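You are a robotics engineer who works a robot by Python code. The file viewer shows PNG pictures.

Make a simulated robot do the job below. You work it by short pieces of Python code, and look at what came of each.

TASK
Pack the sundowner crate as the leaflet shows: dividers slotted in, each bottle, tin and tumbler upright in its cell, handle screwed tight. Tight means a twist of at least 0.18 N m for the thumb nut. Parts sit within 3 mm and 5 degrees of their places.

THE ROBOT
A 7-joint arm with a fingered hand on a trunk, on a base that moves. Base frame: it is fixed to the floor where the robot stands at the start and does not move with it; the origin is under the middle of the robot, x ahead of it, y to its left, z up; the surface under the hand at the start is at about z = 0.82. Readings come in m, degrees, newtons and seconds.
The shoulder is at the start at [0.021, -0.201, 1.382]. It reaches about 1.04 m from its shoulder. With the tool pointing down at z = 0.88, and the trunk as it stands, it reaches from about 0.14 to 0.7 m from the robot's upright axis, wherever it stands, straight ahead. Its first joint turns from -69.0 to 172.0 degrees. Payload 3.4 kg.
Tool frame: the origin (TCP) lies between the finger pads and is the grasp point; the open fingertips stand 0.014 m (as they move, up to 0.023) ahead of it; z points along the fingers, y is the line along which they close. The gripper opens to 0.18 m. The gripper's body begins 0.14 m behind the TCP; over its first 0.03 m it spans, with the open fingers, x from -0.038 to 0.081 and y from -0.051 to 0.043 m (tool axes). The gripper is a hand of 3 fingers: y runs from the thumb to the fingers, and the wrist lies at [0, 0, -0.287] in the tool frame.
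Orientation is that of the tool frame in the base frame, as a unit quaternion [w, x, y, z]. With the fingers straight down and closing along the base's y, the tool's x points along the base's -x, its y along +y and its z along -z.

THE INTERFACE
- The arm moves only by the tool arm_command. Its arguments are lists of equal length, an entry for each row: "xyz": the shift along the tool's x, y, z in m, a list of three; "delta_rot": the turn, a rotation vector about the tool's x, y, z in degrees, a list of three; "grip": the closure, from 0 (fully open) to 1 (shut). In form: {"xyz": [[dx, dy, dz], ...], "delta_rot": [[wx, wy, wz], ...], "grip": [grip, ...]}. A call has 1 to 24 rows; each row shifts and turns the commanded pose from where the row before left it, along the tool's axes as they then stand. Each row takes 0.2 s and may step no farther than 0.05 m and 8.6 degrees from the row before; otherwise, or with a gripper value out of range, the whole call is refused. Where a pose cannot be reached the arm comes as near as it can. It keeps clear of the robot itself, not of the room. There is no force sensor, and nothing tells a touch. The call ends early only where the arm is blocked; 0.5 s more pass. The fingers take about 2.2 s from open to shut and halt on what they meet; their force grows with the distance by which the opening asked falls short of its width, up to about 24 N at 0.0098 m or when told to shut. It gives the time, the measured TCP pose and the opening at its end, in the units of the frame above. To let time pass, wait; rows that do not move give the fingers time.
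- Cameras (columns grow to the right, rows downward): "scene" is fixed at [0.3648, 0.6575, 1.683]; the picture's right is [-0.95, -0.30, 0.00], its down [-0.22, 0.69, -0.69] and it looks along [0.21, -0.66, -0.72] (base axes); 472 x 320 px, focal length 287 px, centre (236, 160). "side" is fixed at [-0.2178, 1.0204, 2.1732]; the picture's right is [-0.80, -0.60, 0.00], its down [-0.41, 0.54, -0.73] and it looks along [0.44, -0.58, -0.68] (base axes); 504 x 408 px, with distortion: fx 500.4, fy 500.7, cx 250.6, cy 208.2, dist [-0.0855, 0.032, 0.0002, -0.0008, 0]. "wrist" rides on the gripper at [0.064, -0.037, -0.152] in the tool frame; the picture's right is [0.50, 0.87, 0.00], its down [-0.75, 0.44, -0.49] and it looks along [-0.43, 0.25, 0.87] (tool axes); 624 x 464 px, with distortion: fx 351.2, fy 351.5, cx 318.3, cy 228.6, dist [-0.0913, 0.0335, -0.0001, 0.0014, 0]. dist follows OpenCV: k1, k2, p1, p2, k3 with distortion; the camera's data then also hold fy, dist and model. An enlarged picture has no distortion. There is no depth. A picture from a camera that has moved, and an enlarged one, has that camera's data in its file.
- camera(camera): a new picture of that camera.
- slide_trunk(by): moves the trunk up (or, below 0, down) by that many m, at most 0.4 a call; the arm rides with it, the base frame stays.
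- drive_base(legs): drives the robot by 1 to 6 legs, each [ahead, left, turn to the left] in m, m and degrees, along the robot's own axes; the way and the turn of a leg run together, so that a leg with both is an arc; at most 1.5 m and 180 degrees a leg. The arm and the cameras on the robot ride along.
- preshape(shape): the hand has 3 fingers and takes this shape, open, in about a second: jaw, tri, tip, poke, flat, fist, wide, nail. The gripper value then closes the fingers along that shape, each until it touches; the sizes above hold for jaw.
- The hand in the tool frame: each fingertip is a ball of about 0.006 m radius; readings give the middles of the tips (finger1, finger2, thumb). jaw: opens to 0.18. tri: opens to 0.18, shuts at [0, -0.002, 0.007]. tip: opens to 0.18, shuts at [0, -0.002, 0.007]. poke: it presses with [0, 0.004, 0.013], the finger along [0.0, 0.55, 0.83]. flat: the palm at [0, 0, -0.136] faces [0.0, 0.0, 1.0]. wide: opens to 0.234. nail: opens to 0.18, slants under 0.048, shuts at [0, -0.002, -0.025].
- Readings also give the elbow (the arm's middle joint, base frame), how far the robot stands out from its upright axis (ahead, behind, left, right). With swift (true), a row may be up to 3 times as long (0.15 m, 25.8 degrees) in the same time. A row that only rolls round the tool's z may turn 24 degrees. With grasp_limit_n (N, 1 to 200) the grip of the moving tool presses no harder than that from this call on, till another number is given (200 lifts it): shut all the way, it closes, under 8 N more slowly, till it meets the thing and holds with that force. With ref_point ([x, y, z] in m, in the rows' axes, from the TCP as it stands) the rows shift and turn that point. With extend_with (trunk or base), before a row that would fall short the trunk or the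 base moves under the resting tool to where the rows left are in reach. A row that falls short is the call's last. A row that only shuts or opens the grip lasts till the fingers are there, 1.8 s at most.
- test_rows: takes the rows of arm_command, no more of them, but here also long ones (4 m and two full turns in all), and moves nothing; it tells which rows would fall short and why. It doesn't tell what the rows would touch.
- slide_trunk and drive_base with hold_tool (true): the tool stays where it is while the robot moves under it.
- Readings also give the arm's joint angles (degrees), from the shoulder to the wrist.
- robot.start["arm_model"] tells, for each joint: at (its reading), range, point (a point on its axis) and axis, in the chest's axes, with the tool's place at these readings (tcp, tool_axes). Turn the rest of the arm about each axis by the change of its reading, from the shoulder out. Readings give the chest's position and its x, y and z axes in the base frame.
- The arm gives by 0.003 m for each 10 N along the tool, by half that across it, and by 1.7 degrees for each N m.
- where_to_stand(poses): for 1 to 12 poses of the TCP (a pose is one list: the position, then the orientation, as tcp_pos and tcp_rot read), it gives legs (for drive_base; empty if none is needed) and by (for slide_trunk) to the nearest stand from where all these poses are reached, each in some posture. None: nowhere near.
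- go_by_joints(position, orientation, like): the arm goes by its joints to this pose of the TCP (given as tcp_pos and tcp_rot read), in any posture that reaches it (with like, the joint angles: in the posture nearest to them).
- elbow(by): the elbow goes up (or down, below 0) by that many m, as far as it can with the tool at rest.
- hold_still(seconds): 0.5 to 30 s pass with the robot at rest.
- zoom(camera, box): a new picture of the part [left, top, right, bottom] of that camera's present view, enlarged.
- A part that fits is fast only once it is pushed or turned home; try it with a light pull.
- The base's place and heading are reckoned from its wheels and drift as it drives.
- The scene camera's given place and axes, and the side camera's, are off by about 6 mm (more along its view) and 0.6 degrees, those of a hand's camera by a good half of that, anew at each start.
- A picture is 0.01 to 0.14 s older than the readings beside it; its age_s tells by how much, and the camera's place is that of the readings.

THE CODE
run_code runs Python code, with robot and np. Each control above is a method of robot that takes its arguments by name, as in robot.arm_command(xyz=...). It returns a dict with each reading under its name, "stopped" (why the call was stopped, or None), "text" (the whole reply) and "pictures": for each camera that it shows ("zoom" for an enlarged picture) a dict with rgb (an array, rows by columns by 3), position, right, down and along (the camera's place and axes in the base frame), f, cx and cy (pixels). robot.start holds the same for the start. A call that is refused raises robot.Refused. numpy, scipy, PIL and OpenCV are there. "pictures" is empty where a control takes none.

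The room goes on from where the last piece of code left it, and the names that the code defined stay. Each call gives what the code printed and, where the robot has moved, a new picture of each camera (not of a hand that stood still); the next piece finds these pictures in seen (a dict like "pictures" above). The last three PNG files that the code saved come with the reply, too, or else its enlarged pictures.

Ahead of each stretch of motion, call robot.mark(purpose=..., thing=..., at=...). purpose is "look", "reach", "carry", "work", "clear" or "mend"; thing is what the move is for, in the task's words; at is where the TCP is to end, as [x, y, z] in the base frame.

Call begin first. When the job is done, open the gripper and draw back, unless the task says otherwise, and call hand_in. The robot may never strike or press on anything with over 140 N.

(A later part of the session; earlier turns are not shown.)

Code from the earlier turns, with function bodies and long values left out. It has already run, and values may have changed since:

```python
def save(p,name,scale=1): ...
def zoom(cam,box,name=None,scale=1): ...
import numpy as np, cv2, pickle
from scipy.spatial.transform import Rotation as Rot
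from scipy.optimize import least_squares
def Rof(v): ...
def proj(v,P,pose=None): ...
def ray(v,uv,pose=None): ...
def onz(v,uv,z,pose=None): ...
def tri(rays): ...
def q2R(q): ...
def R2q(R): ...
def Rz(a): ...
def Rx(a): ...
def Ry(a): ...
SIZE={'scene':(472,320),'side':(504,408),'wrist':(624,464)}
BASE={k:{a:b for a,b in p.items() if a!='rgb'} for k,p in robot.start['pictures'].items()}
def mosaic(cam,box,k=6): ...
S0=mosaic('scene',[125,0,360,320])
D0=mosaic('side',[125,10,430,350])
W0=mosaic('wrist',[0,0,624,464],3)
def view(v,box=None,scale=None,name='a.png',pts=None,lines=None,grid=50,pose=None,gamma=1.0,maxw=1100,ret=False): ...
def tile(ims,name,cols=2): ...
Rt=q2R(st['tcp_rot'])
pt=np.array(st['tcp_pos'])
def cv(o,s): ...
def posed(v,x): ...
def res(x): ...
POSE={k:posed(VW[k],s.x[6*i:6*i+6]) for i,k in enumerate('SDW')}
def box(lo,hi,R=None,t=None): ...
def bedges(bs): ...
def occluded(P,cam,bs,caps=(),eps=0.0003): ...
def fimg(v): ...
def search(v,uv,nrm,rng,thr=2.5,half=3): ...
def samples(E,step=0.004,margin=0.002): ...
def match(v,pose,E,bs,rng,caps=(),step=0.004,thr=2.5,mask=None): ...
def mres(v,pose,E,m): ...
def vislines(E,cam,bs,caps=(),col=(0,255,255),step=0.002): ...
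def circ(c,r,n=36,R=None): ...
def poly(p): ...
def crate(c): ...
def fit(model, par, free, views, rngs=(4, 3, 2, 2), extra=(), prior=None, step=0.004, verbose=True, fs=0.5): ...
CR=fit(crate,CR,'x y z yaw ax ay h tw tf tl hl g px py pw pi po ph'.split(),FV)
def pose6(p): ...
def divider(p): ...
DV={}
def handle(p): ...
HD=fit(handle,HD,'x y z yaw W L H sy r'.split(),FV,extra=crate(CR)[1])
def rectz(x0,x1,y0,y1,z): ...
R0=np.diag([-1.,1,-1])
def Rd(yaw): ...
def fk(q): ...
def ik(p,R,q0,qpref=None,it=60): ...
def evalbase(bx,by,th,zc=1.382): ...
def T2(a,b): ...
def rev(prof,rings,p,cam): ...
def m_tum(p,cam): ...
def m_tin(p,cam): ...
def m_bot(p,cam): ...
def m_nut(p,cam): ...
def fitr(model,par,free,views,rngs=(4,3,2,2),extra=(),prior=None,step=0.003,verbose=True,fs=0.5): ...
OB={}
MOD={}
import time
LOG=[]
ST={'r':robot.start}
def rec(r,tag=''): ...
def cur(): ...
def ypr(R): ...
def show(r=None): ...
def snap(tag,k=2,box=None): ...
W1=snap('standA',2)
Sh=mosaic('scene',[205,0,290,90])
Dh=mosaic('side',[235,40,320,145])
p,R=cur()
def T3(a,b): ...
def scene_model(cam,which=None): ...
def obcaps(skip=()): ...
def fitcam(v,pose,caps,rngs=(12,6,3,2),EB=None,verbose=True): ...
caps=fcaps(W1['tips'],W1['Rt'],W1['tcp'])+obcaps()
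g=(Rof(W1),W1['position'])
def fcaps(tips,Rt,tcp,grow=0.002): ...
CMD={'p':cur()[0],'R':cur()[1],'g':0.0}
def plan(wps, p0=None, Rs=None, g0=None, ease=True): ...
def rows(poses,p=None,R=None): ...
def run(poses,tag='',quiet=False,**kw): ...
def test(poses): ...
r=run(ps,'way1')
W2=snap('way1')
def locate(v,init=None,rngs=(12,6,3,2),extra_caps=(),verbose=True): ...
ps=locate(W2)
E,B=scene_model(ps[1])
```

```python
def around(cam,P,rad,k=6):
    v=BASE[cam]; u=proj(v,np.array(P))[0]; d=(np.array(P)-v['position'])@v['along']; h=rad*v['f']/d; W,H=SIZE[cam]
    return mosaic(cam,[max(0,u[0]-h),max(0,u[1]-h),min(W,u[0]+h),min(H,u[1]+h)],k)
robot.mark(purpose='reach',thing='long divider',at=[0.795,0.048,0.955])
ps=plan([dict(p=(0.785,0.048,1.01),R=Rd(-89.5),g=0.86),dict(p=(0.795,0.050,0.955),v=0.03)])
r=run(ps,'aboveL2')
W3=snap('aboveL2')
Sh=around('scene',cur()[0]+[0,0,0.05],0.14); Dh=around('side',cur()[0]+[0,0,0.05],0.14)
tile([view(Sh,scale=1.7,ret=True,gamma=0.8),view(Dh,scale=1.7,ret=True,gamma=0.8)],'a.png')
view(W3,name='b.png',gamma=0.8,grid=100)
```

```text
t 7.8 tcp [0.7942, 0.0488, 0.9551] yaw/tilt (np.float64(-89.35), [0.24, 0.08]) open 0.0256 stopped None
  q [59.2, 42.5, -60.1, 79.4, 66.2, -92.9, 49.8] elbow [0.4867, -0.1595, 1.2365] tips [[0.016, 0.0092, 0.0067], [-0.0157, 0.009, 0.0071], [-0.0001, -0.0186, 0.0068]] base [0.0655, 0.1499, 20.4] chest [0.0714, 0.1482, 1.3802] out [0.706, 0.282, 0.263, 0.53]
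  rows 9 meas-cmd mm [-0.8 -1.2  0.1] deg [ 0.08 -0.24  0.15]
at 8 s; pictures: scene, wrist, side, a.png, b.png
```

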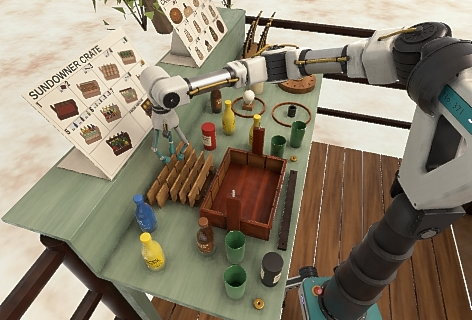

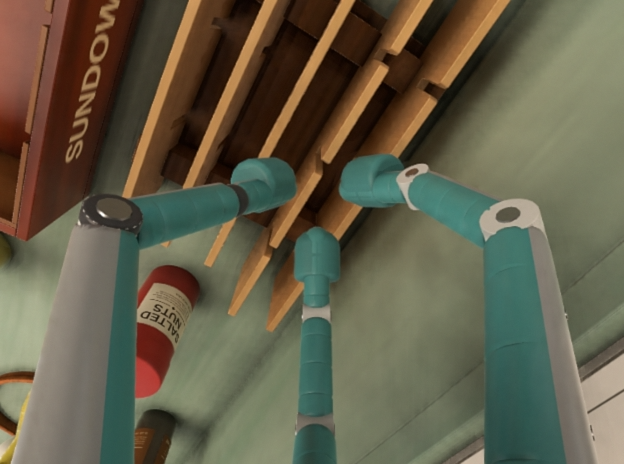

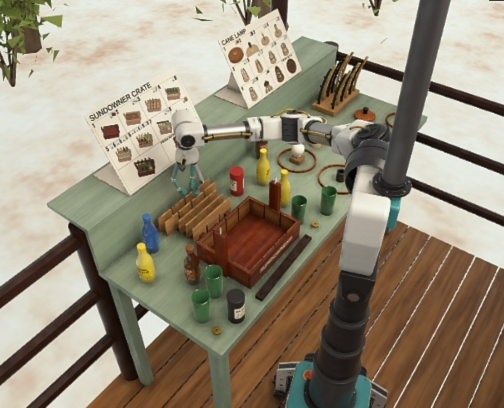

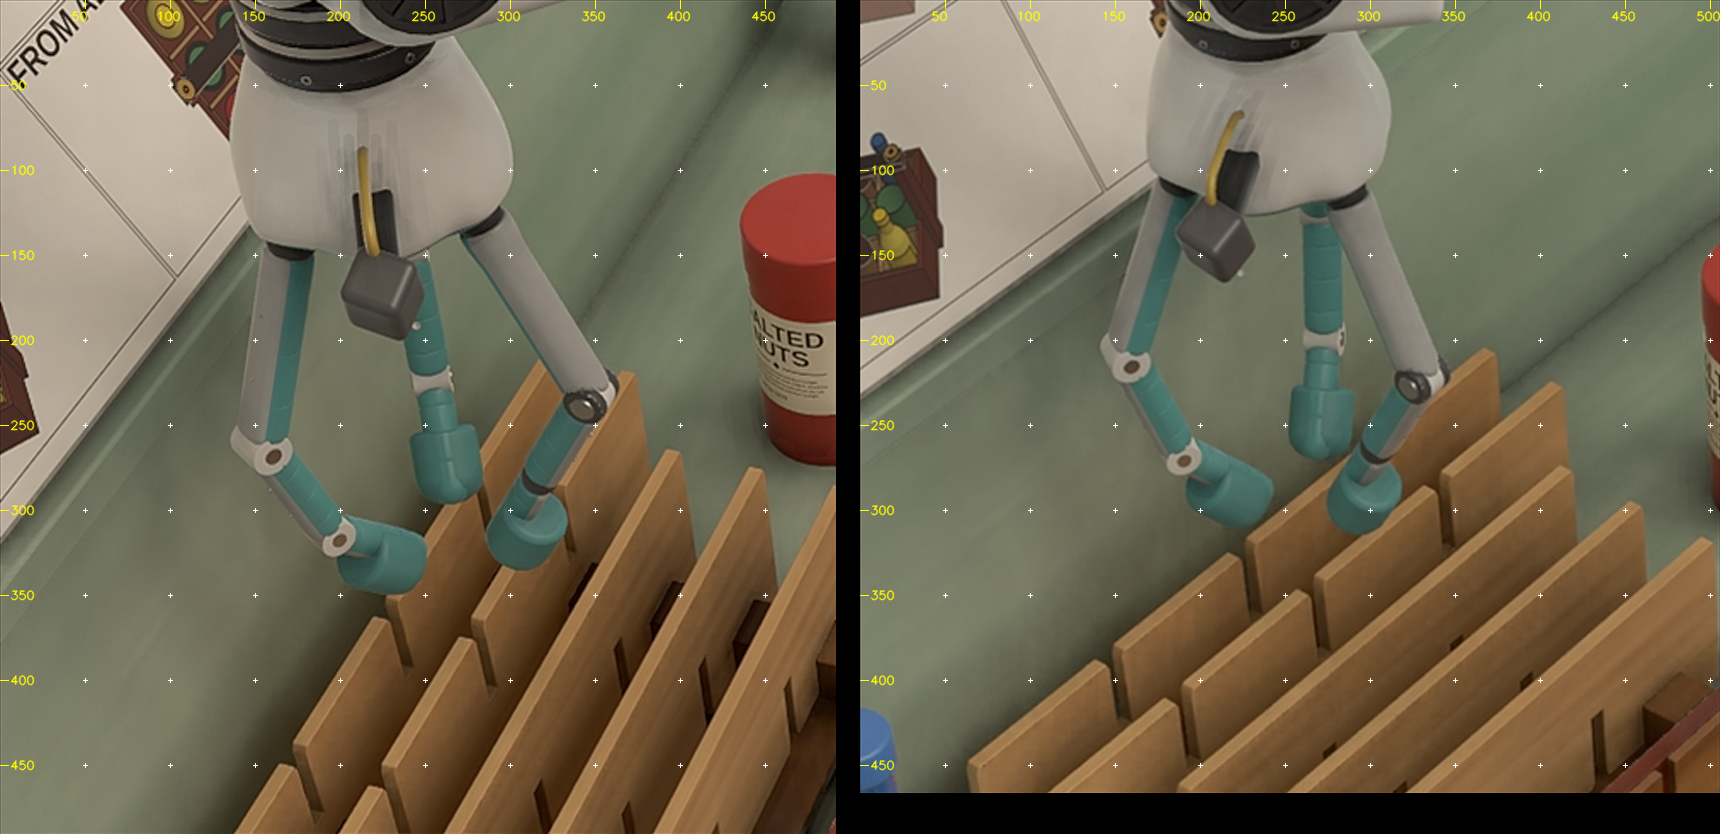

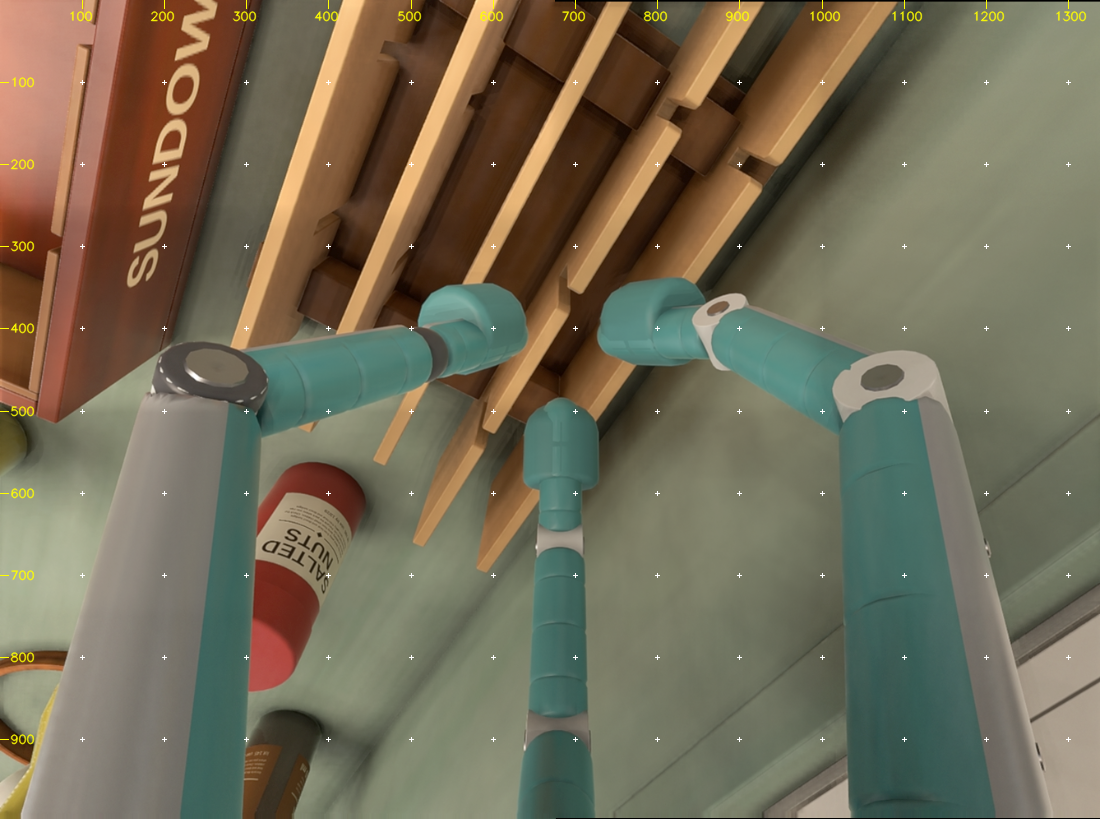

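```python
p,R=cur()
def T3(a,b,off=860):
    P,e=tri([ray(Sh,((a[0]+.5)/1.7,(a[1]+.5)/1.7),POSE['S']),ray(Dh,((b[0]-off+.5)/1.7,(b[1]+.5)/1.7),POSE['D'])]); return R.T@(P-p),e[0]
for n,a,b,ang in [('f1 knuckle',(273,457),(1131,367),30),('f1 distal',(339,541),(1184,461),30),('th knuckle',(585,406),(1412,386),-90),('th distal',(540,485),(1375,457),-90),('f1 base',(290,250),(1178,192),30),('th base',(483,222),(1347,197),-90),('cam',(382,295),(1216,241),-30)]:
    P,e=T3(a,b); print(n,P,round(e,4),'radial/tangential',(Rz(-ang)@P)[:2])
def fjoints(tp):
    r=np.hypot(tp[0],tp[1])
    d=np.array([np.interp(r,[0.0186,0.096],[0.0375,0.091]),np.interp(r,[0.0186,0.096],[-0.028,-0.035])])
    k=np.array([np.interp(r,[0.0186,0.0424,0.096],[0.061,0.069,0.0756]),np.interp(r,[0.0186,0.096],[-0.074,-0.084])])
    return np.array([0.031,-0.148]),k,d,np.array([r,tp[2]])
def fcaps(tips,Rt,tcp,grow=0.002):
    caps=[]
    for tp in tips:
        r=np.hypot(tp[0],tp[1]); u=np.array([tp[0],tp[1],0])/r; Z=np.array([0,0,1.])
        b,k,d,t=fjoints(tp); W=lambda s:tcp+Rt@(u*s[0]+Z*s[1]); e=(d-t)/np.linalg.norm(d-t); o=np.array([-e[1],e[0]])*0.002
        caps+=[(W(b),W(k),0.009+grow),(W(k),W(d),0.008+grow),(W(d),W(t),0.007+grow),(W(t+e*0.018+o),W(t+e*0.005+o),0.012+grow)]
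    return caps
ps=locate(W3)
E,B=scene_model(ps[1])
J=[]
for tp in W3['tips']:
    u=np.array([tp[0],tp[1],0])/np.hypot(tp[0],tp[1]); J.append(([p+R@(u*s[0]+[0,0,s[1]]) for s in fjoints(tp)],(255,0,255)))
view(W3,[0,0,1300,800],name='a.png',pose=ps,lines=vislines(E,ps[1],B,W3['caps'])+J,scale=1.2,gamma=0.8,grid=0)
```

```text
f1 knuckle [ 0.052   0.0247 -0.0743] 0.0 radial/tangential [ 0.0574 -0.0046]
f1 distal [ 0.0392  0.018  -0.0253] 0.0001 radial/tangential [ 0.0429 -0.004 ]
th knuckle [ 0.0037 -0.0622 -0.0766] 0.0 radial/tangential [0.0622 0.0037]
th distal [-0.0007 -0.0373 -0.0286] 0.0004 radial/tangential [ 0.0373 -0.0007]
f1 base [ 0.0267  0.0172 -0.1401] 0.0011 radial/tangential [0.0317 0.0016]
th base [-0.0011 -0.0349 -0.1433] 0.0001 radial/tangential [ 0.0349 -0.0011]
cam [ 0.0648 -0.0379 -0.1686] 0.0003 radial/tangential [ 0.0751 -0.0005]
 n 1274 / 1334 med 0.41 dR deg [-0.671  0.471  0.115] dc mm [ 2.45  1.4  -1.21]
at 8 s; pictures: a.png
```

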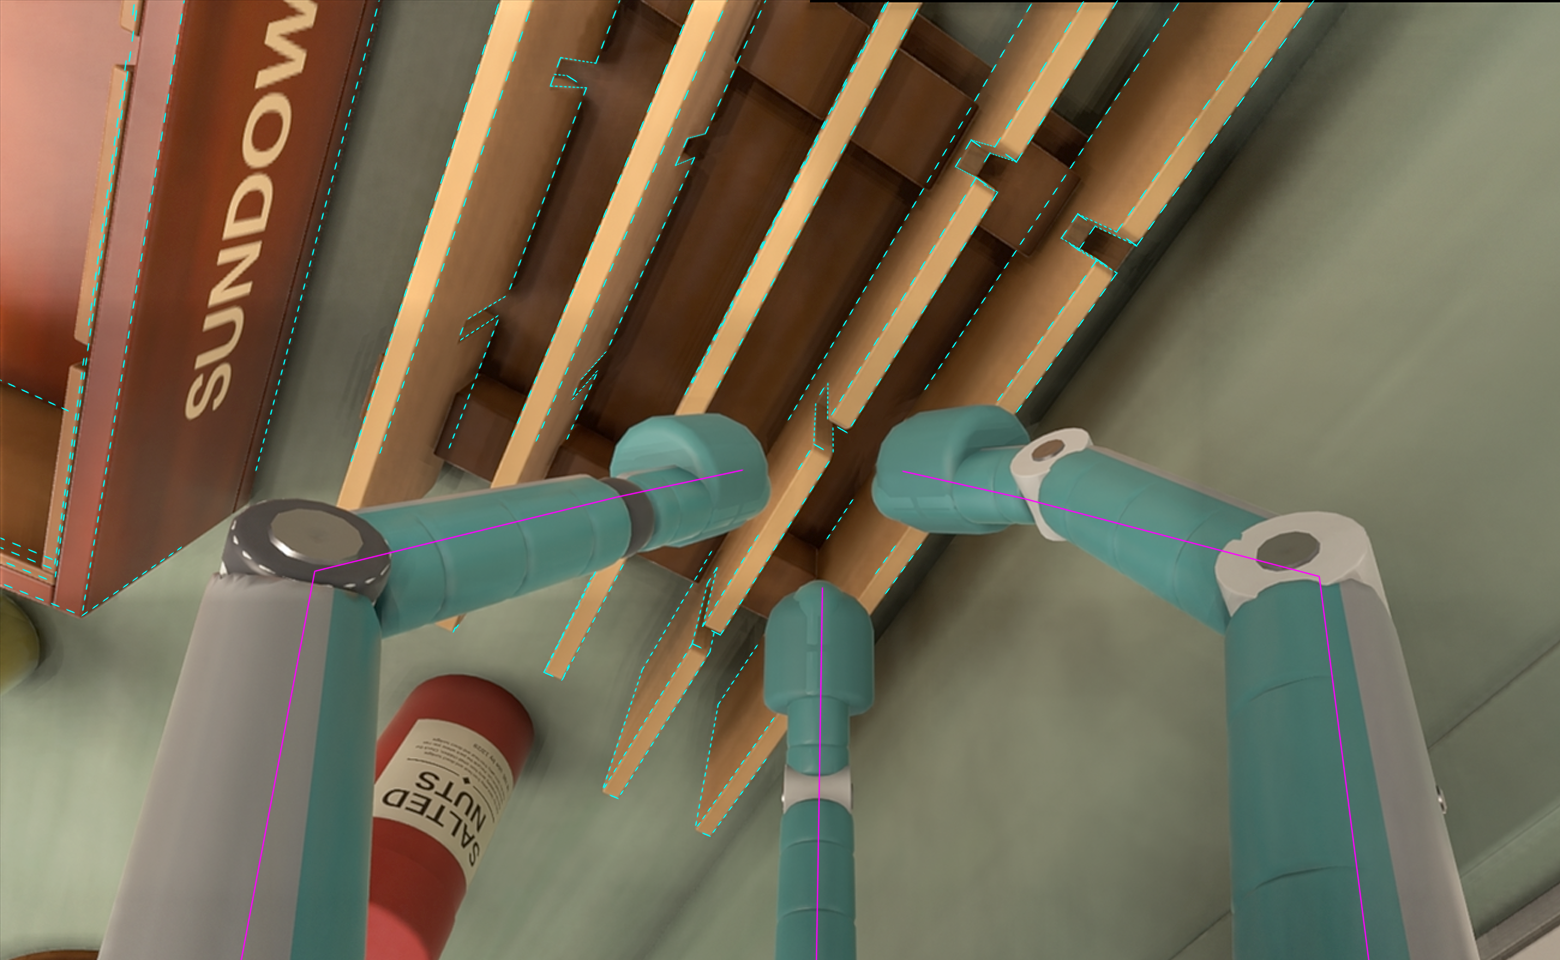

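```python
def BA(views,objs,rngs=(3,2),fixview=(),verbose=True):
    # views: list of view dicts with 'pose','caps'; objs: list of (model,par,free,kind,priors)
    for rng in rngs:
        boxes=[b for mo,pa,fr,kind in objs if kind=='b' for b in mo(pa)[1]]
        getE=lambda mo,pa,kind,cam:(mo(pa)[0] if kind=='b' else mo(pa,cam))
        M={}
        for i,v in enumerate(views):
            for j,(mo,pa,fr,kind) in enumerate(objs):
                caps=list(v.get('fcaps',[]))+obcaps(skip=[pa.get('name')])
                m=match(v,v['pose'],getE(mo,pa,kind,v['pose'][1]),boxes,rng,caps,step=0.003)
                if len(m['idx'])>5: M[i,j]=m
        nv=6*len(views); offs=np.cumsum([nv]+[len(o[2]) for o in objs]); n=offs[-1]
        for it in range(4):
            H=np.eye(n)*0.02; g=np.zeros(n); allr={}
            for j,(mo,pa,fr,kind) in enumerate(objs):
                sc=[0.2 if k in('yaw','rx','ry') else 0.001 for k in fr]
                if kind=='b':
                    E0=mo(pa)[0]; Es=[mo({**pa,k:pa[k]+s*0.01})[0] for k,s in zip(fr,sc)]
                for i,v in enumerate(views):
                    if (i,j) not in M: continue
                    m=M[i,j]; R,c=v['pose']
                    if kind!='b':
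                        E0=mo(pa,c); Es=[mo({**pa,k:pa[k]+s*0.01},c) for k,s in zip(fr,sc)]
                    r=mres(v,(R,c),E0,m); Jc=[]
                    for k in range(6):
                        x=np.zeros(6); x[k]=0.01
                        Jc.append((mres(v,(Rot.from_rotvec(x[:3]*0.002).as_matrix()@R,c+x[3:]*0.001),E0,m)-r)*100)
                    J=np.array(Jc+[(mres(v,(R,c),E1,m)-r)*100 for E1 in Es]).T
                    w=1/(1+(r/0.5)**2)*(1 if kind=='b' else 0.5); ix=np.r_[6*i:6*i+6,offs[j]:offs[j+1]]
                    H[np.ix_(ix,ix)]+=J.T@(J*w[:,None]); g[ix]+=J.T@(w*r); allr.setdefault(i,[]).extend(r)
            for i in fixview: H[6*i:6*i+6,6*i:6*i+6]+=np.eye(6)*1e9
            dx=-np.linalg.solve(H,g)
            for i,v in enumerate(views):
                x=dx[6*i:6*i+6]; R,c=v['pose']; v['pose']=(Rot.from_rotvec(x[:3]*0.002).as_matrix()@R,c+x[3:]*0.001)
            for j,(mo,pa,fr,kind) in enumerate(objs):
                for k,d in zip(fr,dx[offs[j]:offs[j+1]]): pa[k]+=float(d)*(0.2 if k in('yaw','rx','ry') else 0.001)
    if verbose: print({i:(len(r),round(float(np.median(np.abs(r))),2)) for i,r in allr.items()})
for n in OB: OB[n]['name']=n
S0['pose']=POSE['S']; D0['pose']=POSE['D']
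def setf(v):
    g=(Rof(v),v['position']); ps=v['pose']; M=ps[0]@g[0].T
    v['fcaps']=fcaps(v['tips'],M@v['Rt'],ps[1]+M@(v['tcp']-g[1]))
for v in (W1,W2,W3): setf(v)
CR['py']=0.072; CR['px']=0.072; CR['ay']=0.1526
objs=[(crate,CR,'ax h tw tf tl hl g px py pw pi po ph'.split(),'b'),(handle,HD,'x y z yaw W L H sy r'.split(),'b')]
objs+=[(divider,DV[n],'x y z yaw ry L H T g sd p'.split(),'b') for n in DV]
objs+=[(MOD[n],OB[n],[k for k in OB[n] if k!='name'],'r') for n in OB if n not in('blue','yelC')]
t0=time.time(); BA([S0,D0,W1,W2,W3],objs); print(time.time()-t0)
rd=lambda d:{k:(round(v,4) if isinstance(v,float) else v) for k,v in d.items()}
print(rd(CR)); print(rd(HD))
for n in DV: print(n,rd(DV[n]))
for n in OB: print(rd(OB[n]))
for v in (S0,D0,W1,W2,W3): print(np.degrees(Rot.from_matrix(v['pose'][0]@Rof(v).T).as_rotvec()).round(3),((v['pose'][1]-v['position'])*1000).round(2))
```

```text
{0: (5117, 0.19), 1: (4850, 0.2), 2: (3370, 0.23), 3: (1994, 0.2), 4: (1338, 0.25)}
5.988188028335571
{'x': 0.5219, 'y': 0.0461, 'z': 0.8258, 'yaw': 0.5583, 'ax': 0.1166, 'ay': 0.1526, 'h': 0.0791, 'tw': 0.008, 'tf': 0.01, 'tl': 0.0033, 'hl': 0.0749, 'g': 0.0071, 'px': 0.0719, 'py': 0.072, 'pw': 0.0197, 'pi': 0.1454, 'po': 0.1626, 'ph': 0.1985, 'sy': 0.1535, 'sh': 0.2236}
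{'x': 0.3664, 'y': 0.0478, 'z': 0.8397, 'yaw': 3.0347, 'W': 0.0279, 'L': 0.3353, 'H': 0.0141, 'sy': 0.1539, 'r': 0.0035}
L1 {'x': 0.8299, 'y': 0.0489, 'z': 0.9003, 'yaw': 0.5607, 'rx': 0, 'ry': 0.0522, 'L': 0.2873, 'H': 0.0689, 'T': 0.0058, 'g': 0.0068, 'sd': 0.0352, 'p': 0.072, 'long': True}
L2 {'x': 0.7961, 'y': 0.0486, 'z': 0.9001, 'yaw': 0.5307, 'rx': 0, 'ry': 0.1114, 'L': 0.2874, 'H': 0.0686, 'T': 0.0058, 'g': 0.0069, 'sd': 0.0352, 'p': 0.0719, 'long': True}
S1 {'x': 0.7619, 'y': 0.0483, 'z': 0.9003, 'yaw': 0.5312, 'rx': 0, 'ry': -0.0291, 'L': 0.2151, 'H': 0.0688, 'T': 0.006, 'g': 0.0071, 'sd': 0.0354, 'p': 0.0719, 'long': False}
S2 {'x': 0.7279, 'y': 0.048, 'z': 0.9005, 'yaw': 0.5501, 'rx': 0, 'ry': -0.17, 'L': 0.2152, 'H': 0.0689, 'T': 0.0058, 'g': 0.0068, 'sd': 0.0351, 'p': 0.072, 'long': False}
S3 {'x': 0.6939, 'y': 0.0477, 'z': 0.9004, 'yaw': 0.5336, 'rx': 0, 'ry': -0.1379, 'L': 0.2153, 'H': 0.0692, 'T': 0.0058, 'g': 0.007, 'sd': 0.0354, 'p': 0.0718, 'long': False}
{'r': 0.0286, 'rb': 0.0249, 'H': 0.1075, 'x': 0.3953, 'y': -0.2841, 'z': 0.9328, 'name': 'tumA'}
{'r': 0.0285, 'rb': 0.0248, 'H': 0.1073, 'x': 0.4568, 'y': -0.1709, 'z': 0.9325, 'name': 'tumB'}
{'r': 0.0293, 'rb': 0.0266, 'H': 0.1047, 'x': 0.4909, 'y': 0.2787, 'z': 0.9335, 'name': 'tumC'}
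{'r': 0.0293, 'rb': 0.0266, 'H': 0.1055, 'x': 0.4599, 'y': 0.3769, 'z': 0.9331, 'name': 'tumD'}
{'r': 0.0281, 'rb': 0.0273, 'H': 0.1122, 'hc': 0.0231, 'x': 0.7445, 'y': -0.1637, 'z': 0.9371, 'name': 'red'}
{'r': 0.0282, 'rb': 0.0273, 'H': 0.1124, 'hc': 0.0216, 'x': 0.3745, 'y': 0.3116, 'z': 0.9374, 'name': 'black'}
{'r': 0.0136, 'rb': 0.027, 'H': 0.1637, 'hc': 0.0142, 'x': 0.6963, 'y': -0.275, 'z': 0.991, 'name': 'yelA'}
{'r': 0.0135, 'rb': 0.027, 'H': 0.1645, 'hc': 0.0146, 'x': 0.5575, 'y': -0.2164, 'z': 0.9913, 'name': 'yelB'}
{'r': 0.0138, 'rb': 0.0272, 'H': 0.1633, 'hc': 0.0139, 'x': 0.7128, 'y': 0.3705, 'z': 0.9895, 'name': 'yelC'}
{'r': 0.0133, 'rb': 0.027, 'H': 0.1644, 'hc': 0.0137, 'x': 0.8035, 'y': -0.4122, 'z': 0.9905, 'name': 'brA'}
{'r': 0.0136, 'rb': 0.027, 'H': 0.1644, 'hc': 0.0143, 'x': 0.5836, 'y': 0.2813, 'z': 0.991, 'name': 'brB'}
{'r': 0.0136, 'rb': 0.0273, 'H': 0.1638, 'hc': 0.0139, 'x': 0.7983, 'y': 0.2638, 'z': 0.9899, 'name': 'blue'}
{'r': 0.0138, 'H': 0.0145, 'rh': 0.0034, 'x': 0.3875, 'y': 0.3937, 'z': 0.8388, 'name': 'nutL'}
{'r': 0.0138, 'H': 0.0154, 'rh': 0.0032, 'x': 0.3883, 'y': -0.1867, 'z': 0.8397, 'name': 'nutR'}
[-0.101 -0.129 -0.153] [ 3.97  1.67 -3.03]
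[ 0.226  0.192 -0.046] [0.49 1.44 0.21]
[-0.183 -0.634  0.084] [-4.61 -1.21 -0.47]
[-0.544 -0.161  0.071] [-0.96 -0.08 -0.11]
[-0.589  0.479  0.128] [ 2.1   1.48 -1.16]
at 8 s; pictures: none, as the robot has not moved
```

```python
POSE['S']=S0['pose']; POSE['D']=D0['pose']
# nominal mount (camera axes and place in the tool frame)
RM0=np.array([[0.5,np.sqrt(3)/2,0],[0,0,0],[-0.4275,0.2468,0.8697]]); RM0[2]/=np.linalg.norm(RM0[2]); RM0[1]=np.cross(RM0[2],RM0[0]); RM0=RM0.T
CM0=np.array([0.064,-0.037,-0.152])
def gtool(v):
    Rg=Rof(v)@RM0.T; return Rg,v['position']-Rg@CM0
HE={}
def handeye(vs,verbose=True,extra=None):
    stands=sorted(set(v['stand'] for v in vs))
    def parts(x):
        return Rot.from_rotvec(x[:3]).as_matrix()@RM0,CM0+x[3:6],{s:(Rot.from_rotvec(x[6+6*i:9+6*i]).as_matrix(),x[9+6*i:12+6*i]) for i,s in enumerate(stands)}
    C=np.array([0.55,0.05,0.95])
    def errs(x):
        Rm,cm,Wd=parts(x); out=[]
        for v in vs:
            Rv,cv_=v['pose']; Rtw=Rv@Rm.T; ptw=cv_-Rtw@cm; Rw,tw=Wd[v['stand']]
            Rr=Rw.T@Rtw; pr=Rw.T@(ptw-C-tw)+C
            e=[]
            for Ra,pa in (gtool(v),(v['Rt'],v['tcp'])): e.append(np.r_[np.degrees(Rot.from_matrix(Ra@Rr.T).as_rotvec()),(pa-pr)*1000])
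            out.append(e)
        return np.array(out)
    sg=np.array([HE.get('sg',[0.08]*3+[0.5]*3),[0.15]*3+[0.9]*3])
    def f(x):
        r=[(errs(x)/sg).ravel(),x[:3]/np.radians(0.4),x[3:6]/0.0035]
        for i in range(len(stands)): r+=[x[6+6*i:9+6*i]/np.radians([0.3,0.3,0.6]),x[9+6*i:12+6*i]/0.005]
        if extra: r.append(extra(*parts(x)[:2]))
        return np.concatenate(r)
    s=least_squares(f,np.zeros(6+6*len(stands)),x_scale=0.001)
    Rm,cm,Wd=parts(s.x); HE.update(Rm=Rm,cm=cm,W=Wd,C=C)
    if verbose:
        sd=np.sqrt(np.diag(np.linalg.inv(s.jac.T@s.jac)))
        print('mount',np.degrees(s.x[:3]).round(2),(s.x[3:6]*1000).round(2),'sd',(sd[3:6]*1000).round(2))
        for i,k in enumerate(stands): print(k,np.degrees(s.x[6+6*i:9+6*i]).round(2),(s.x[9+6*i:12+6*i]*1000).round(2))
        for v,e in zip(vs,errs(s.x)): print('%-10s'%v['tag'],e[0].round(2),e[1].round(2))
handeye([W1,W2,W3])
```

```text
mount [ 0.4  -0.52 -0.28] [2.94 1.18 0.23] sd [0.46 1.33 2.87]
A [ 0.01  0.02 -0.19] [ 0.23 -1.61 -0.24]
standA     [ 0.01  0.03  0.01  0.6  -0.46 -0.11] [ 0.24  0.01  0.05 -0.84  0.57  0.36]
way1       [-0.09  0.1   0.02 -0.39  0.93 -0.48] [-0.25 -0.11 -0.02  0.7   0.05 -0.26]
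aboveL2    [ 0.08 -0.07 -0.04 -0.31 -0.66  0.6 ] [ 0.04 -0.09 -0.05  0.47  0.08 -0.11]
at 8 s; pictures: none, as the robot has not moved
```

```python
def toolw(v):
    Rv,cv_=v['pose']; Rt_=Rv@HE['Rm'].T; return cv_-Rt_@HE['cm'],Rt_
def ball(c,r,cam):
    d=c-cam; D=np.linalg.norm(d); d/=D; a=np.cross(d,[0.3,0.2,1]); a/=np.linalg.norm(a); b=np.cross(d,a)
    return circ(c-d*r*r/D,r*np.sqrt(1-r*r/D/D),24,np.c_[a,b,d])
Wz=mosaic('wrist',[220,140,410,300],5); Wz['pose']=W3['pose']
ims=[]
for v,w,ks in ((W1,W1,[1]),(W2,W2,[1]),(Wz,W3,[1,0,2]),(Sh,W3,[1]),(Dh,W3,[1]),(Dh,W3,[0])):
    p,R=toolw(w); ps=v.get('pose') or (POSE['S'] if v is Sh else POSE['D'])
    for k in ks:
        c=p+R@w['tips'][k]; u=proj(v,c,ps)[0]; h=0.02*v['f']/((c-ps[1])@ps[0][:,2])
        ims.append(view(v,[u[0]-h,u[1]-h,u[0]+h,u[1]+h],scale=200/h,pose=ps,lines=[ball(p+R@t,0.006,ps[1]) for t in w['tips']],grid=0,ret=True,gamma=0.8))
tile(ims,'a.png',4)
```

```text
at 8 s; pictures: a.png
```

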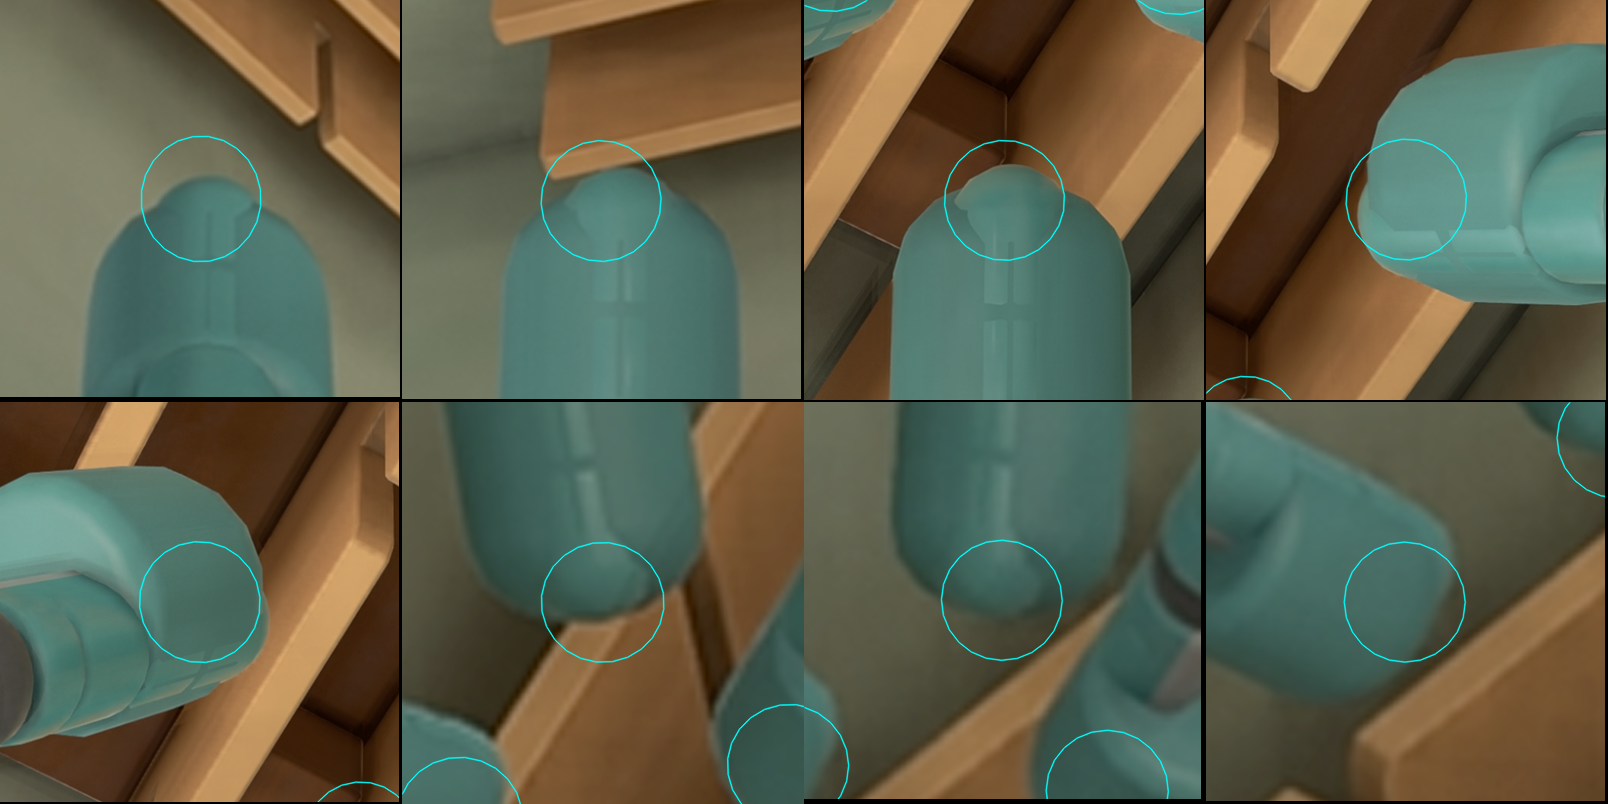

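```python
TIPOBS=[]
dirs=np.array([[np.cos(a),np.sin(a),0] for a in np.radians([30,150,-90])])
for v,w,k,xy,rr,sg in ((W1,W1,1,(208,236),0.096,0.3),(W2,W2,1,(218,227),0.042,0.3),(Wz,W3,1,(207,225),0.0186,0.3),(Wz,W3,0,(212,217),0.0186,0.5),(Wz,W3,2,(208,222),0.0186,0.5)):
    p,R=toolw(w); ps=v['pose']; c=p+R@w['tips'][k]; u=proj(v,c,ps)[0]; h=0.02*v['f']/((c-ps[1])@ps[0][:,2])
    o=np.round(u-h); uv=o+(np.array(xy)+0.5)*h/200
    TIPOBS.append((np.array([(uv[0]-v['cx'])/v['f'],(uv[1]-v['cy'])/v['f']]),dirs[k]*rr+[0,0,0.007],sg))
def tipres(Rm,cm):
    r=[]
    for n,t,sg in TIPOBS:
        q=Rm.T@(t-cm); r+=list((q[:2]-n*q[2])*1000/sg)
    return np.array(r)
handeye([W1,W2,W3],extra=tipres); print(tipres(HE['Rm'],HE['cm']).round(1))
p,R=toolw(W3); print(p,ypr(R))
ims=[]
for v,w,ks in ((W1,W1,[1]),(W2,W2,[1]),(Wz,W3,[1,0,2]),(Sh,W3,[1]),(Dh,W3,[1]),(Dh,W3,[0])):
    p,R=toolw(w); ps=v.get('pose') or (POSE['S'] if v is Sh else POSE['D'])
    for k in ks:
        c=p+R@w['tips'][k]; u=proj(v,c,ps)[0]; h=0.02*v['f']/((c-ps[1])@ps[0][:,2])
        ims.append(view(v,[u[0]-h,u[1]-h,u[0]+h,u[1]+h],scale=150/h,pose=ps,lines=[ball(p+R@t,0.006,ps[1]) for t in w['tips']],grid=0,ret=True,gamma=0.8))
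tile(ims,'a.png',4)
```

```text
mount [ 0.4  -0.51 -0.46] [ 2.65 -0.02  4.08] sd [0.3  0.4  0.52]
A [ 0.01  0.   -0.38] [ 1.08 -0.5   3.56]
standA     [-0.01  0.02 -0.    0.86 -0.48 -0.12] [ 0.23  0.01  0.04 -0.58  0.55  0.35]
way1       [-0.09  0.1   0.01 -0.5   0.8  -0.5 ] [-0.25 -0.12 -0.04  0.59 -0.07 -0.28]
aboveL2    [ 0.09 -0.08 -0.05 -0.47 -0.53  0.6 ] [ 0.04 -0.1  -0.06  0.32  0.21 -0.11]
[-0.8 -0.3 -0.3 -0.5  0.6  1.1  0.2  0.1 -0.3 -1. ]
[0.7949 0.0465 0.9588] (np.float64(-89.67), [0.14, 0.04])
at 8 s; pictures: a.png
```

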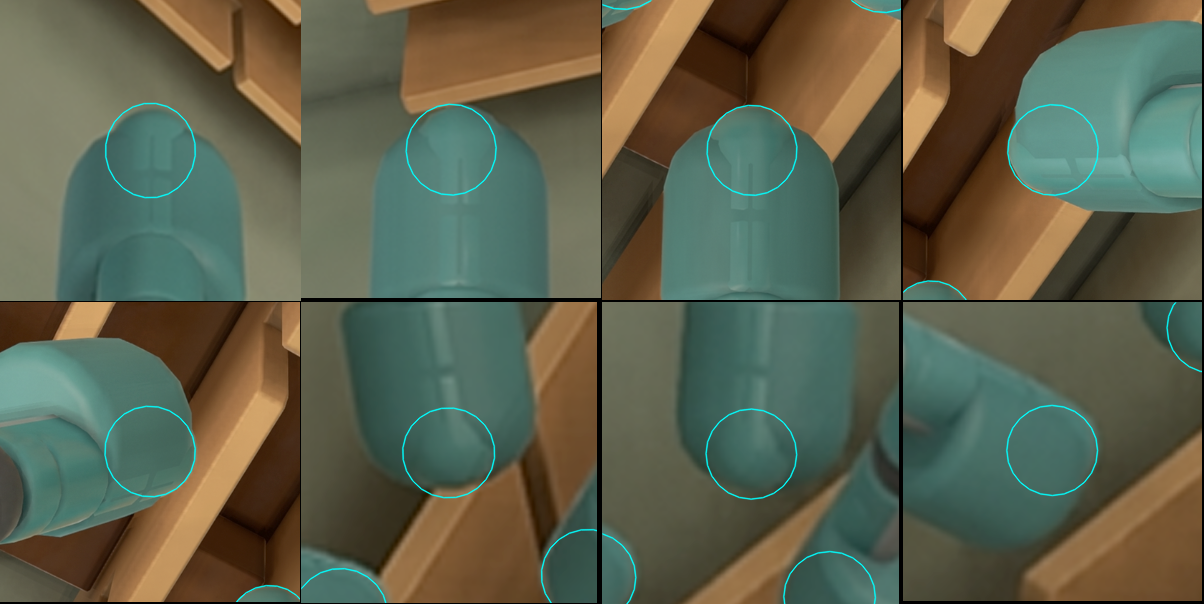

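```python
def rebase(v):
    p,R=toolw(v); dp=(p-CMD['p'])*1000; dr=np.degrees(Rot.from_matrix(R@CMD['R'].T).as_rotvec())
    CMD.update(p=p,R=R); print('  tool (vision)',p,ypr(R),'minus commanded: mm',dp.round(2),'deg',dr.round(2))
def wpred():
    # predicted wrist camera pose in the world frame
    return CMD['R']@HE['Rm'],CMD['p']+CMD['R']@HE['cm']
def rdw():
    # TCP reading in the world frame
    Rw,tw=HE['W'][ST.get('stand','A')]; p,R=cur(); return Rw@(p-HE['C'])+HE['C']+tw,Rw@R
def show(r=None):
    r=r or ST['r']; p,R=rdw()
    print('t',r['time'],'tcp(world)',p,'yaw/tilt',ypr(R),'open',r['opening'],'stopped',r['stopped'])
    print('  q',r['joint angles'],'tips',r['fingertips'],'chest z',r['chest position'][2])
def run(poses,tag='',quiet=False,**kw):
    for k in range(0,len(poses),24):
        ch=poses[k:k+24]; r=rec(robot.arm_command(**rows(ch),**kw),tag)
        CMD.update(p=ch[-1][0].copy(),R=ch[-1][1].copy(),g=ch[-1][2])
        LOG[-1][1]['cmd']=(CMD['p'].copy(),CMD['R'].copy(),CMD['g'])
        if r['stopped']: print('STOPPED',r['text']); break
    p,R=rdw()
    if not quiet:
        show(); print('  rows',len(poses),'read-cmd mm',((p-CMD['p'])*1000).round(2),'deg',np.degrees(Rot.from_matrix(R@CMD['R'].T).as_rotvec()).round(2))
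    return r
def gripto(g,poses=None,n=1):
    last=poses[-1] if poses else (CMD['p'],CMD['R'],CMD['g'])
    return [(last[0].copy(),last[1].copy(),g)]*n
def G(opening): return 1-opening/0.18
def mark(purpose,thing,p): robot.mark(purpose=purpose,thing=thing,at=[round(float(a),4) for a in p])
def ypr(R):
    M=R@R0.T; y=np.degrees(np.arctan2(M[1,0]-M[0,1],M[0,0]+M[1,1])); z=R[:,2]
    return float(round(y,2)),np.round(np.degrees(z[:2]),2).tolist()
rebase(W3)
d=DV['L2']; Rg=Rd(-90+d['yaw']); pg=np.array([d['x'],d['y'],d['z']-0.003])+Rg@[0,0.0033,0]
mark('reach','long divider',pg)
ps=plan([dict(p=pg+[0,0,0.025],R=Rg,g=G(0.0215),v=0.025,b=0.01),dict(p=pg,v=0.012)])
r=run(ps,'atL2')
Wz=snap('atL2',3,[150,60,480,330])
view(Wz,name='a.png',gamma=0.8,grid=0)
```

```text
tool (vision) [0.7949 0.0465 0.9588] (-89.67, [0.14, 0.04]) minus commanded: mm [-0.05 -3.54  3.77] deg [ 0.05 -0.14 -0.17]
t 9.1 tcp(world) [0.8012 0.0472 0.9001] yaw/tilt (-89.57, [0.08, -0.4]) open 0.0226 stopped None
  q [56.6, 39.1, -62.5, 71.9, 63.8, -86.8, 47.0] tips [[0.0152, 0.0085, 0.007], [-0.0138, 0.0089, 0.0068], [-0.0003, -0.0168, 0.0072]] chest z 1.3836
  rows 5 read-cmd mm [ 1.81 -1.41  2.93] deg [-0.4  -0.08 -0.1 ]
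at 9 s; pictures: scene, wrist, side, a.png
```

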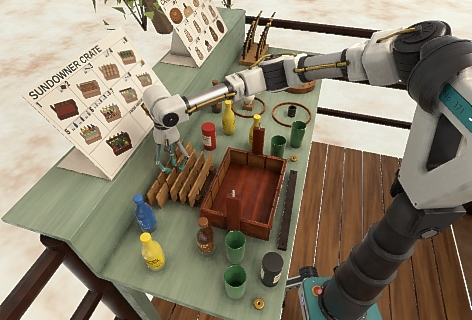

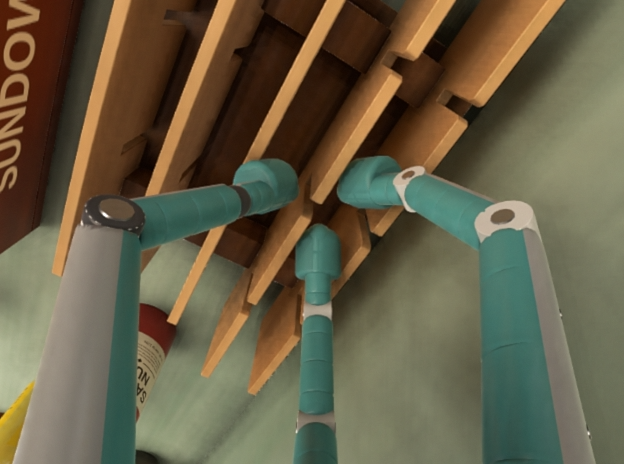

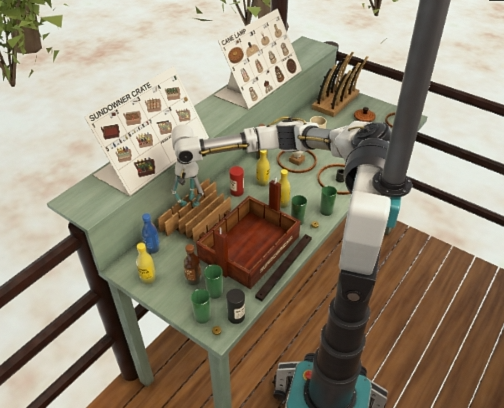

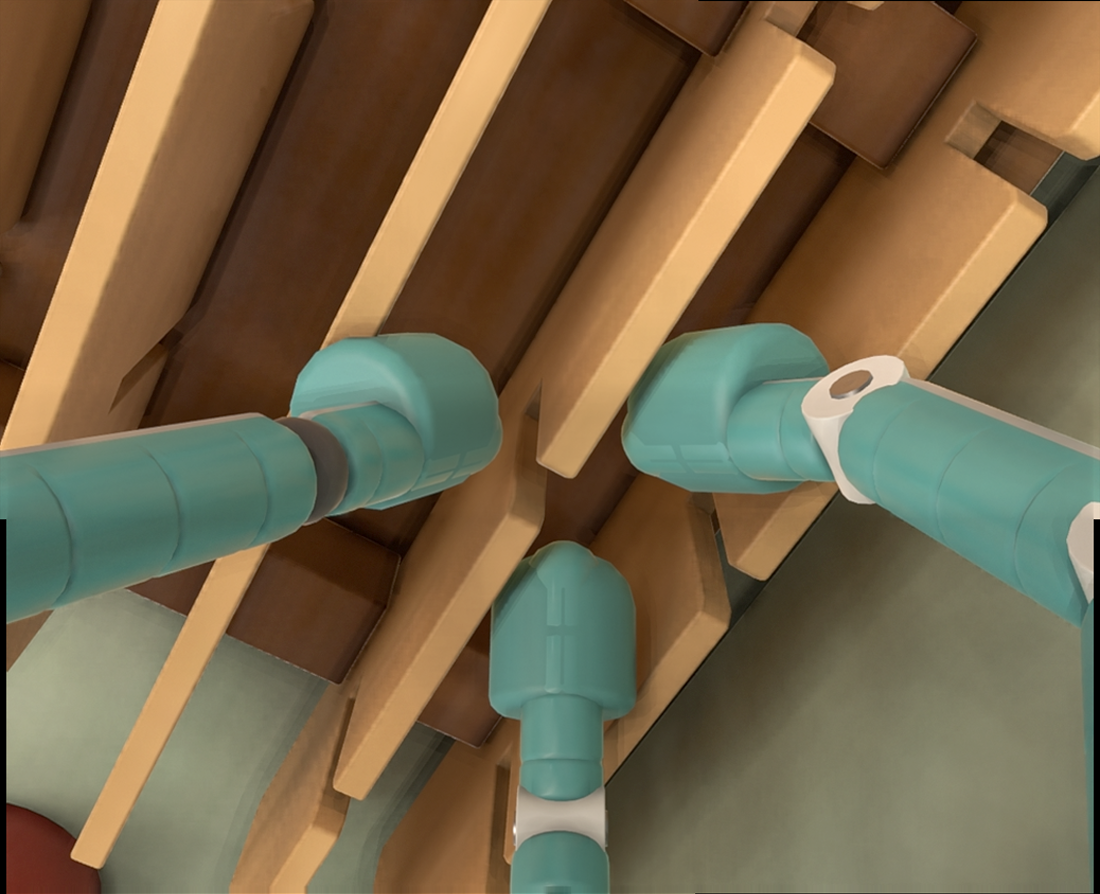

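```python
def locate(v,init=None,rngs=(12,6,3,2),extra_caps=(),verbose=True,EB=None):
    ps=init or wpred(); Rt_=ps[0]@HE['Rm'].T; pt_=ps[1]-Rt_@HE['cm']
    k=v['f']/702
    v['fcaps']=fcaps(v['tips'],Rt_,pt_); v['caps']=v['fcaps']+obcaps()+list(extra_caps)
    v['pose']=fitcam(v,ps,v['caps'],[x*k for x in rngs],EB=EB,verbose=verbose); setf(v); return v['pose']
def setf(v):
    p,R=toolw(v); v['fcaps']=fcaps(v['tips'],R,p)
W4=snap('atL2',2); ps=locate(W4,rngs=(16,10,6,3,2))
p,R=toolw(W4); print(p,ypr(R),(p-CMD['p'])*1000)
E,B=scene_model(ps[1])
view(W4,[0,0,1300,800],name='a.png',pose=ps,lines=vislines(E,ps[1],B,W4['caps']),scale=1.2,gamma=0.8,grid=0)
Sh=around('scene',p,0.05); Dh=around('side',p,0.05)
tile([view(Sh,scale=1.9,ret=True,gamma=0.7,grid=0),view(Dh,scale=1.8,ret=True,gamma=0.7,grid=0)],'b.png')
```

```text
n 1026 / 1084 med 0.26 dR deg [-0.315  0.063 -0.238] dc mm [0.94 0.16 1.35]
[0.7999 0.0478 0.8988] (-89.71, [-0.06, -0.32]) [ 0.5018 -0.8144  1.6805]
at 9 s; pictures: a.png, b.png
```

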